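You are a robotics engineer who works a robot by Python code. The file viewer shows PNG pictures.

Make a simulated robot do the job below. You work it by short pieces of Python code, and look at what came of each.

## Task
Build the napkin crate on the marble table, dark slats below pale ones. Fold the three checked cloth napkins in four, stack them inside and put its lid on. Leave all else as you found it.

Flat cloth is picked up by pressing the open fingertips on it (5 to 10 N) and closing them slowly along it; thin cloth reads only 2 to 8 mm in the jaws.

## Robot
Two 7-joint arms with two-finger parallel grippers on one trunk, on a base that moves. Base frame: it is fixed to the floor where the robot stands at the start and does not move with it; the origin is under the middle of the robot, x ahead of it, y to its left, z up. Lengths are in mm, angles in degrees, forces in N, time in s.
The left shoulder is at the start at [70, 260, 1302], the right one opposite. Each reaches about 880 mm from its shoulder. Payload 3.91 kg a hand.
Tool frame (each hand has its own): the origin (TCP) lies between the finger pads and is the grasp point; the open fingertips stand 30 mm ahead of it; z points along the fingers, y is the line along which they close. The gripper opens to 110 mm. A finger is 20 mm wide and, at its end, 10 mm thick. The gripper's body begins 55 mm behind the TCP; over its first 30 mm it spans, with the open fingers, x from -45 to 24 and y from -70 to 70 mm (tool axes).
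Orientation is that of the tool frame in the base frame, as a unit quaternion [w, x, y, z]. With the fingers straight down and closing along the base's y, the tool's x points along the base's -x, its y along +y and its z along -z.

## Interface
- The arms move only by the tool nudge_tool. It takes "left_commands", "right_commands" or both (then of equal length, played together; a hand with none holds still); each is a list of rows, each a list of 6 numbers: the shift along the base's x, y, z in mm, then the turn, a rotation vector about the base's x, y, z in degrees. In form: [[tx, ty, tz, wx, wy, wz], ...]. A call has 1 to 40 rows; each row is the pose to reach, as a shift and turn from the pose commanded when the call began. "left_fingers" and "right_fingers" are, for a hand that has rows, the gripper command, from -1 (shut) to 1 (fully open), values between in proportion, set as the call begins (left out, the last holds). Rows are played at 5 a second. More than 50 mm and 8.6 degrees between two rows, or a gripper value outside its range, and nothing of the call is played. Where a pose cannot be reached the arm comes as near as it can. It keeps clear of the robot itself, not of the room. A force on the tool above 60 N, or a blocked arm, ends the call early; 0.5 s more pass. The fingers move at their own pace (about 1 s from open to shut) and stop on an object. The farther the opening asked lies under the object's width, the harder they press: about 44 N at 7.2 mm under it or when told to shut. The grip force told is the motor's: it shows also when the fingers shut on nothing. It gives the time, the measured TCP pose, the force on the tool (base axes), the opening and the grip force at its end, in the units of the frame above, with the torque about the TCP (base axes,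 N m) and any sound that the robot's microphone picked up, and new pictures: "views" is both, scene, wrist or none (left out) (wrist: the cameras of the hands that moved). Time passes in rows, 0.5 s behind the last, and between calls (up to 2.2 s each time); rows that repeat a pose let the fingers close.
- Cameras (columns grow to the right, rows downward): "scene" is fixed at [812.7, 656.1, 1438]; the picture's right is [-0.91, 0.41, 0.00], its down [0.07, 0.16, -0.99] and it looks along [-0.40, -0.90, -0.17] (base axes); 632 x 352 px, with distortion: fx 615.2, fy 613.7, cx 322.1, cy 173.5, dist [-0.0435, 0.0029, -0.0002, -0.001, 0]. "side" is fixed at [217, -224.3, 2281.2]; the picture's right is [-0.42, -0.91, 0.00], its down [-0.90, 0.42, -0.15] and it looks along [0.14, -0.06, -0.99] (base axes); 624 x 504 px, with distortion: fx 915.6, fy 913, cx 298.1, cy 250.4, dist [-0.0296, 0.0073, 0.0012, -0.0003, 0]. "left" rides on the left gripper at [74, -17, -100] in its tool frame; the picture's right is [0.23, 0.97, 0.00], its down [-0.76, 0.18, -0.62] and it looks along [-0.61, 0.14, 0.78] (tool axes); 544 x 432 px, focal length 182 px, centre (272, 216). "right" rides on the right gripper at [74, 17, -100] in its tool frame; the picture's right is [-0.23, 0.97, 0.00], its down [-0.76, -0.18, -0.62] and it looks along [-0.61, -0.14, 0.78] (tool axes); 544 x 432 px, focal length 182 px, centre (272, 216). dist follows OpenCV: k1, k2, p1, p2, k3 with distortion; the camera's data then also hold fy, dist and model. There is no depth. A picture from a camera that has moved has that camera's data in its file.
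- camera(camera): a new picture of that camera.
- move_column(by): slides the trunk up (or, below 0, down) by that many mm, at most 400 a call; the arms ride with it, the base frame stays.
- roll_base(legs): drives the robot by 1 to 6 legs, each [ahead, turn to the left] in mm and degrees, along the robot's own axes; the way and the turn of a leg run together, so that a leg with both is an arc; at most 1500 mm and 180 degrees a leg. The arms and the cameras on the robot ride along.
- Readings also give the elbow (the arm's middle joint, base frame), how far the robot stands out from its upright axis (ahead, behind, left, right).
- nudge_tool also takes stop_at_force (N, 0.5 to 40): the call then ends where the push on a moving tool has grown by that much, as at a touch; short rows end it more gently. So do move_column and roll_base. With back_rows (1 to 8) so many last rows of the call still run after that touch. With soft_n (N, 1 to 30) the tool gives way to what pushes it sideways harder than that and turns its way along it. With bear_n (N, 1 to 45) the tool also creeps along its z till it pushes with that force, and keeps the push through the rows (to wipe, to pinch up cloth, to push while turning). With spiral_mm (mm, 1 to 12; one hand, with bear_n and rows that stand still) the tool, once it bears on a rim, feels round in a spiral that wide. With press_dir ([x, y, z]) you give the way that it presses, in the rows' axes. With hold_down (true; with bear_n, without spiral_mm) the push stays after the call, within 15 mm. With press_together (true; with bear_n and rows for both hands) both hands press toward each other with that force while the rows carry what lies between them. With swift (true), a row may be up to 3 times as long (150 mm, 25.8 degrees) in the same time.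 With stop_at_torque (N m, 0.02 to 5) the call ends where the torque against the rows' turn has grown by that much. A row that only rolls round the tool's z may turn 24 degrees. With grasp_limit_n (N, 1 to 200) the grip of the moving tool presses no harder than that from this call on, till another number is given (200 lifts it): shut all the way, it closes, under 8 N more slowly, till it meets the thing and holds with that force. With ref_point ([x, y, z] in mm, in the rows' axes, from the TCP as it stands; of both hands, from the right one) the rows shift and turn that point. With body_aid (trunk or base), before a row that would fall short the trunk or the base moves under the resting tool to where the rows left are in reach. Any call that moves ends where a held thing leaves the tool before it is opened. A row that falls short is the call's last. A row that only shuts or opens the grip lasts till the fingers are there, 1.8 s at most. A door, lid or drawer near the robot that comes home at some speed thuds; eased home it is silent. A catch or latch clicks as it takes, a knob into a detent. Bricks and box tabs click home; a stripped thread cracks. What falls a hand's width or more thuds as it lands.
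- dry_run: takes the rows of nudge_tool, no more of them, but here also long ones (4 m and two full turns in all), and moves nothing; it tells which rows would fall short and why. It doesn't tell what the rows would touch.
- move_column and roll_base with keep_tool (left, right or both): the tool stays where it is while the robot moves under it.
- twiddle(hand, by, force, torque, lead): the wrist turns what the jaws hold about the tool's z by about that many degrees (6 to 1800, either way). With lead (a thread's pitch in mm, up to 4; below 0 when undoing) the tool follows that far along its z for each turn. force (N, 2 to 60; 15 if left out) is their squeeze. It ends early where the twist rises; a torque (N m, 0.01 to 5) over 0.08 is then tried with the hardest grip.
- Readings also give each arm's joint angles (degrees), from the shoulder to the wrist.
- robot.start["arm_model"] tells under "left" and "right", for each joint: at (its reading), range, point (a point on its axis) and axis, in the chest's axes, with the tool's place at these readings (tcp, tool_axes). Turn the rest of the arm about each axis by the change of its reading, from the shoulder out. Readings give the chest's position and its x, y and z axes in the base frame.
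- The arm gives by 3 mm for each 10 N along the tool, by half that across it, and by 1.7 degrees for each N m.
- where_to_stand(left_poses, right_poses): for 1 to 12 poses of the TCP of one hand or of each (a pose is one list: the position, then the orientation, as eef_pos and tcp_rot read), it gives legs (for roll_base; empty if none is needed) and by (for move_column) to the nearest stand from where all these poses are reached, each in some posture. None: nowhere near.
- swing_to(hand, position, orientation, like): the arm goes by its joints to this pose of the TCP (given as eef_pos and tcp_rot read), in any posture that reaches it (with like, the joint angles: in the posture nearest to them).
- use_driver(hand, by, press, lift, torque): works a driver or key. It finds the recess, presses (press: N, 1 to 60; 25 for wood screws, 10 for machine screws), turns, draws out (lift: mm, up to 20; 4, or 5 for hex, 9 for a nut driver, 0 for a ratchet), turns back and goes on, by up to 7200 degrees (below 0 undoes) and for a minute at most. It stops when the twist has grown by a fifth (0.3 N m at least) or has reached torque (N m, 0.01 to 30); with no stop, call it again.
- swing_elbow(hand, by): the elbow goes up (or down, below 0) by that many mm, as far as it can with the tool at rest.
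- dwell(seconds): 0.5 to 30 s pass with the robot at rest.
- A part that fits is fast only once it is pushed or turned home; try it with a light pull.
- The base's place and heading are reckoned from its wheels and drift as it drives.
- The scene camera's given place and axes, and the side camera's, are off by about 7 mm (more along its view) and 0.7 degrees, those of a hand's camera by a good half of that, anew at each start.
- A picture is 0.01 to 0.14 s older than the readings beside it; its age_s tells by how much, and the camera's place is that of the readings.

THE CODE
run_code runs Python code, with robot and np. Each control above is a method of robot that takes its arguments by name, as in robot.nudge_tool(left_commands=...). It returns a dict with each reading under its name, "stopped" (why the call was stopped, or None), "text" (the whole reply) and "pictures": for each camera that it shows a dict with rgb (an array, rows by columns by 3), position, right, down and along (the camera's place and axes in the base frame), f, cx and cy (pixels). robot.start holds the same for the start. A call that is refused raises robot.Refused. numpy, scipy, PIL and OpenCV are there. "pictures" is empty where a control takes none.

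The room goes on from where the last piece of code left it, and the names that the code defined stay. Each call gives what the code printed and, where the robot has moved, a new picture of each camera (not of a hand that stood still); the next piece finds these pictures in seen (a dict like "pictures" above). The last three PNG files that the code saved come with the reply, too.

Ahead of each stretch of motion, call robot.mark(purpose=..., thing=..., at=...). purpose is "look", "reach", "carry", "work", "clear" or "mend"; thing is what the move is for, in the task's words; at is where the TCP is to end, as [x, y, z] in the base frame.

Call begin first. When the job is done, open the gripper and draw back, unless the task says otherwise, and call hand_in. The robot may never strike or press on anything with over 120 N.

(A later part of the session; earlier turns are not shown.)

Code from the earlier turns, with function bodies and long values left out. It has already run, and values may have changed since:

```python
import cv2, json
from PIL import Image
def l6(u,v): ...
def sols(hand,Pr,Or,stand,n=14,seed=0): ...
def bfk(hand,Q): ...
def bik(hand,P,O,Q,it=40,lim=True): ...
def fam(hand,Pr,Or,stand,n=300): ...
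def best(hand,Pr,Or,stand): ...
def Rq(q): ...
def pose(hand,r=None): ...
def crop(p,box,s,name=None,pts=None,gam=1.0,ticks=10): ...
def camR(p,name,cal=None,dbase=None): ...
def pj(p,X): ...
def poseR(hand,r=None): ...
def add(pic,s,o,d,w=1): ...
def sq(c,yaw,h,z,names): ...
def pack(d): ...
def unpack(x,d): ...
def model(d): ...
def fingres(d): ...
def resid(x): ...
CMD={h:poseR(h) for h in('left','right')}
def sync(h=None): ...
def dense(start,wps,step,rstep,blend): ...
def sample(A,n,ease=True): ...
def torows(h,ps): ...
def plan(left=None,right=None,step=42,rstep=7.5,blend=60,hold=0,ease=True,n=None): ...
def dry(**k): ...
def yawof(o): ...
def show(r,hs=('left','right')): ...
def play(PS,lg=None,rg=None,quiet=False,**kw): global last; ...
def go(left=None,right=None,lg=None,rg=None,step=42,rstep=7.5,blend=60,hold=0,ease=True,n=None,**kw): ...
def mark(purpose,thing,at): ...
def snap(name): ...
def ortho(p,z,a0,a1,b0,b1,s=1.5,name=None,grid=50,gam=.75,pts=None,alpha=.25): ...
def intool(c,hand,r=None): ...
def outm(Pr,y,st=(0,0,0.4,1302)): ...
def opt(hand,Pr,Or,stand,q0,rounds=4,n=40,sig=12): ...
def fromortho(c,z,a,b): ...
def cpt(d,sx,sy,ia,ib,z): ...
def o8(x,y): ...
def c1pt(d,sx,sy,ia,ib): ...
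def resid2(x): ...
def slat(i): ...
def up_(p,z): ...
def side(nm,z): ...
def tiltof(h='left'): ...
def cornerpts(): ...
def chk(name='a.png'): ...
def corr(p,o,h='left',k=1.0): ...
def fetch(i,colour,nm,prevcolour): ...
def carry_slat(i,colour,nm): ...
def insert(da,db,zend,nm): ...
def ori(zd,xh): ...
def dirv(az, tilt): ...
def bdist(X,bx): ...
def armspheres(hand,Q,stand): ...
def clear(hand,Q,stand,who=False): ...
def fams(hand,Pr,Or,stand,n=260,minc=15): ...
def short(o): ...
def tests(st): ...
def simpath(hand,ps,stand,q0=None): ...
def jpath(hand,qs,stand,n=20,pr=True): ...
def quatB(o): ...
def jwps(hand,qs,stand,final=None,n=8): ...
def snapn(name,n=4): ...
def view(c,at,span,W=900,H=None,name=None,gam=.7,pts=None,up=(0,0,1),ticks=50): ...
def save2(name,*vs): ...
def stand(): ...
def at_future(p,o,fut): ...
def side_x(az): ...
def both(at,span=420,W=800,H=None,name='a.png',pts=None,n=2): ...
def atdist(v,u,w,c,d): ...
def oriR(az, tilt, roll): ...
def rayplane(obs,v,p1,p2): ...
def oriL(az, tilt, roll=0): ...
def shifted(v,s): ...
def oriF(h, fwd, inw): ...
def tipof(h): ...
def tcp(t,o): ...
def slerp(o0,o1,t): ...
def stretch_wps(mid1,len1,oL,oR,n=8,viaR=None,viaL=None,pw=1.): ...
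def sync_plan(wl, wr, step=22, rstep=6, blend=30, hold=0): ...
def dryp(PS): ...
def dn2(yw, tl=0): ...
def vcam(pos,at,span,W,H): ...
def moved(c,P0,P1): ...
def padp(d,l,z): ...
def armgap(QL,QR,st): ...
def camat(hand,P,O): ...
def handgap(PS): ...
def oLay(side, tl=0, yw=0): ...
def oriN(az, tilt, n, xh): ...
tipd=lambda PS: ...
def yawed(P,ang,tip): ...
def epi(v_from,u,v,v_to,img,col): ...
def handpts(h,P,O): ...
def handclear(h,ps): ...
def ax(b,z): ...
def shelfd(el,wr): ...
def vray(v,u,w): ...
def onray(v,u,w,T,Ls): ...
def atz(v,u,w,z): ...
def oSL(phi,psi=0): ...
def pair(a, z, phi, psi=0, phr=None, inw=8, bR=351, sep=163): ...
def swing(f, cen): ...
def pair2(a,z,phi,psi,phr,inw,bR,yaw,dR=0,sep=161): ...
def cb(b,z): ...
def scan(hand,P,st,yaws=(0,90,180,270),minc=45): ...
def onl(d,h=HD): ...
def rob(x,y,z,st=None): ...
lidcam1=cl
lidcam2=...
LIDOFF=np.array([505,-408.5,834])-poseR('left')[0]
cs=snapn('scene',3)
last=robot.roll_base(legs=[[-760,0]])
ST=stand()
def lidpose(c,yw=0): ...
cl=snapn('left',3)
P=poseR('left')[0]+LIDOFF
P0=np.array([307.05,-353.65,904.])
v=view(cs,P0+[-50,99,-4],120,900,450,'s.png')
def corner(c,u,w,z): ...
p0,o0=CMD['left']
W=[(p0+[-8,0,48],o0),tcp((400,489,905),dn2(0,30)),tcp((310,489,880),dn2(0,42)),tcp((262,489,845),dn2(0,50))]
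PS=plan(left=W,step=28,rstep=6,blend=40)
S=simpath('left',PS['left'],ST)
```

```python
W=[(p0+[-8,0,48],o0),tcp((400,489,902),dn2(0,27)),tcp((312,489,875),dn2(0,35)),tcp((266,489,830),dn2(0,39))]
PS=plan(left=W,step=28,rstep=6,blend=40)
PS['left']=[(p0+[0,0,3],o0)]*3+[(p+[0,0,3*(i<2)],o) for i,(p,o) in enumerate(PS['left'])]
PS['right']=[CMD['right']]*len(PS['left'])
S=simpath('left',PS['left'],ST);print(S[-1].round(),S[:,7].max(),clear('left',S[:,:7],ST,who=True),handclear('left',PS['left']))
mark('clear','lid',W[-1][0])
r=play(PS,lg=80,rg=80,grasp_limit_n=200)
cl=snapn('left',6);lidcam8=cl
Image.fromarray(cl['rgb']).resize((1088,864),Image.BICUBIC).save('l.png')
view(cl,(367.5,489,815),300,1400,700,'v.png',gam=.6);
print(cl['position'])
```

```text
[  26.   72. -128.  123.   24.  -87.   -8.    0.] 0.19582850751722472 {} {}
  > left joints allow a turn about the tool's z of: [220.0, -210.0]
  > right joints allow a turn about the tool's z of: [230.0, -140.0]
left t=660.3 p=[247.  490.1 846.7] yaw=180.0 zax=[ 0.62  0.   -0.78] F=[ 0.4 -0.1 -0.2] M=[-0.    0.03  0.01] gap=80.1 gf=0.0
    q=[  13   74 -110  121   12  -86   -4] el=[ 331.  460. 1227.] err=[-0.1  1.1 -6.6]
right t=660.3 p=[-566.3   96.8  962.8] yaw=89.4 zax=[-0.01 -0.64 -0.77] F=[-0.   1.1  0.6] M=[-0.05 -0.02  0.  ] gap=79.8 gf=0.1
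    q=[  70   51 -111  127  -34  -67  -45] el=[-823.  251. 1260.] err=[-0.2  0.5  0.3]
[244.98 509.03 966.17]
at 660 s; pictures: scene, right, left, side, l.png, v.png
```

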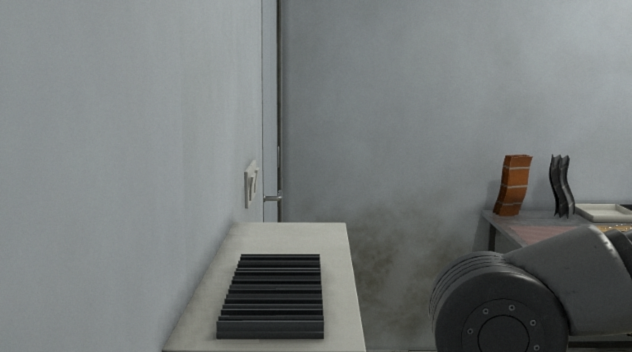

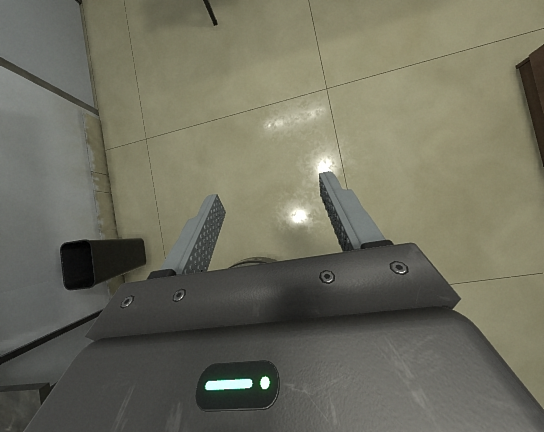

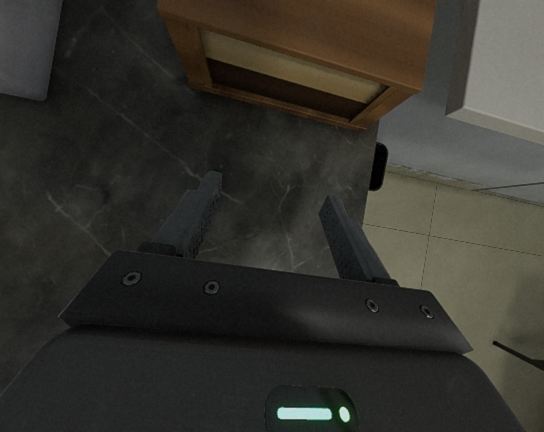

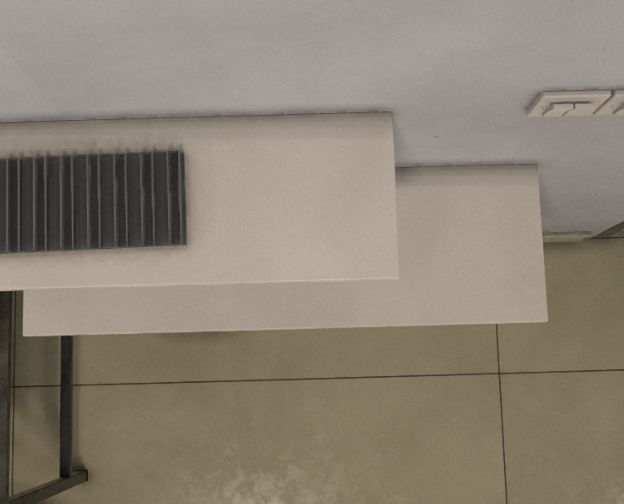

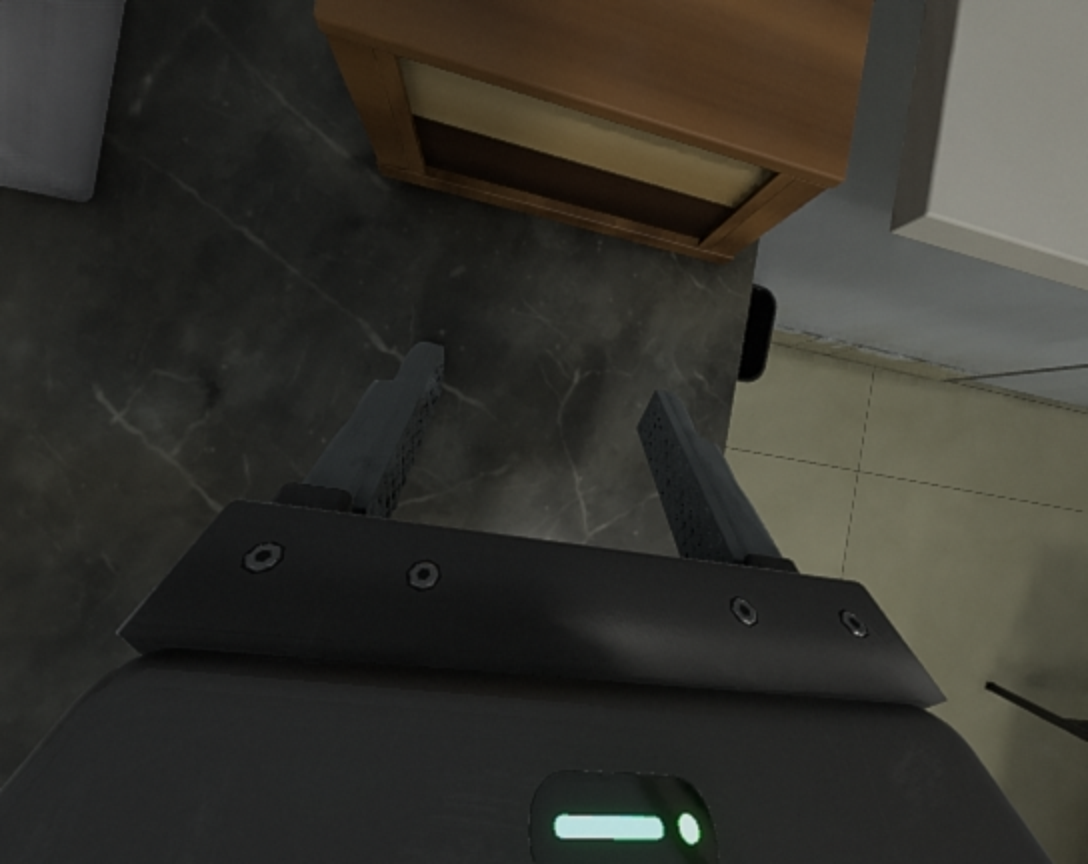

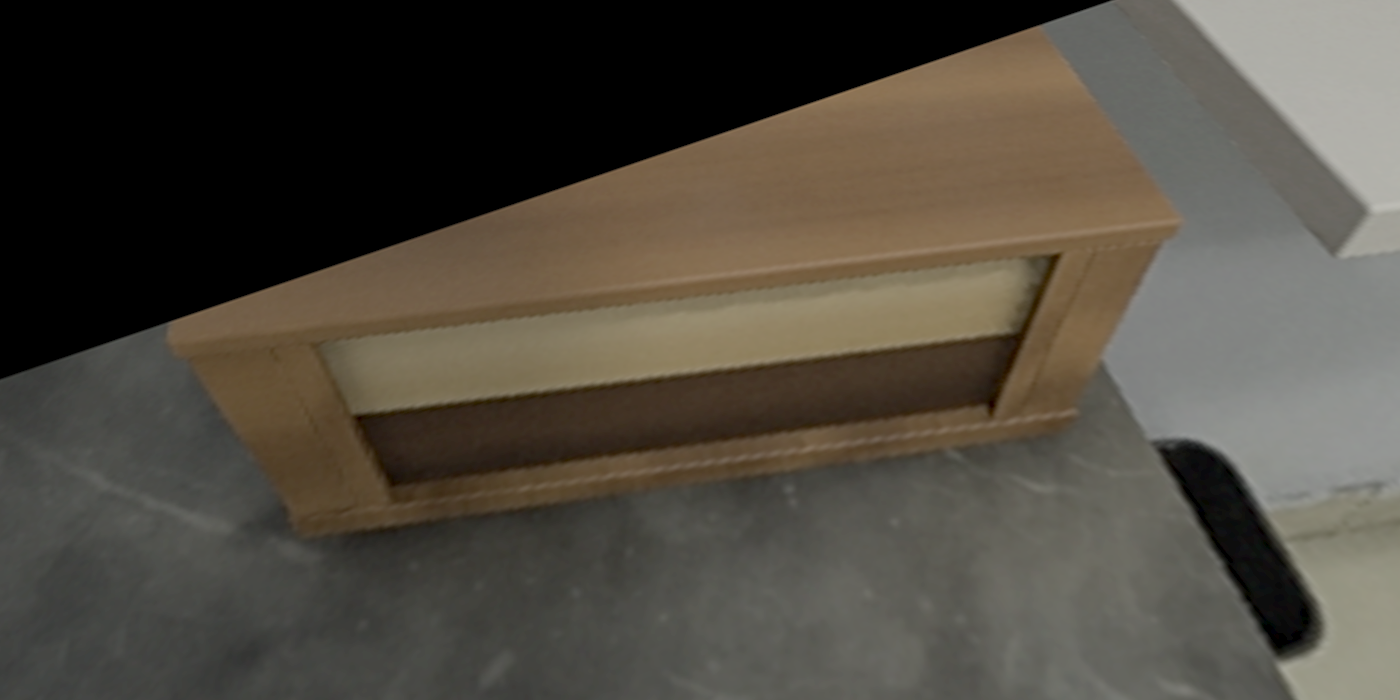

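```python
c=lidcam8;s=5
B,Z=np.meshgrid(610-(np.arange(240*s)+.5)/s,855-(np.arange(105*s)+.5)/s)
X=np.stack([np.full(B.size,366.5),B.ravel(),Z.ravel()],1);uv=pj(c,X)-.5
im=cv2.remap(c['rgb'],uv[:,0].reshape(B.shape).astype(np.float32),uv[:,1].reshape(B.shape).astype(np.float32),cv2.INTER_CUBIC)
im=((im/255.)**.6*255).astype(np.uint8)
for z in range(760,851,10): cv2.line(im,(0,(855-z)*s),(30,(855-z)*s),(255,255,0),1);cv2.putText(im,str(z),(32,(855-z)*s+4),0,.45,(255,255,0),1)
for b in range(390,591,20): cv2.line(im,((610-b)*s,500),((610-b)*s,525),(255,255,0),1);cv2.putText(im,str(b),((610-b)*s+2,520),0,.45,(255,255,0),1)
Image.fromarray(im).save('front.png')
```

```text
at 660 s; pictures: front.png
```

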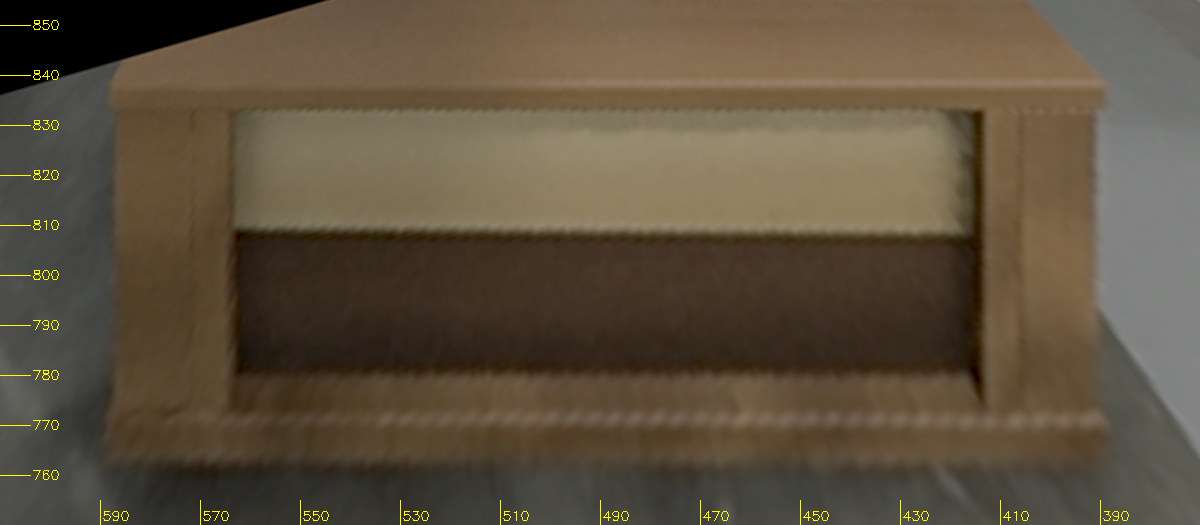

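Request:
hand_in()

```text
Handed in.
```

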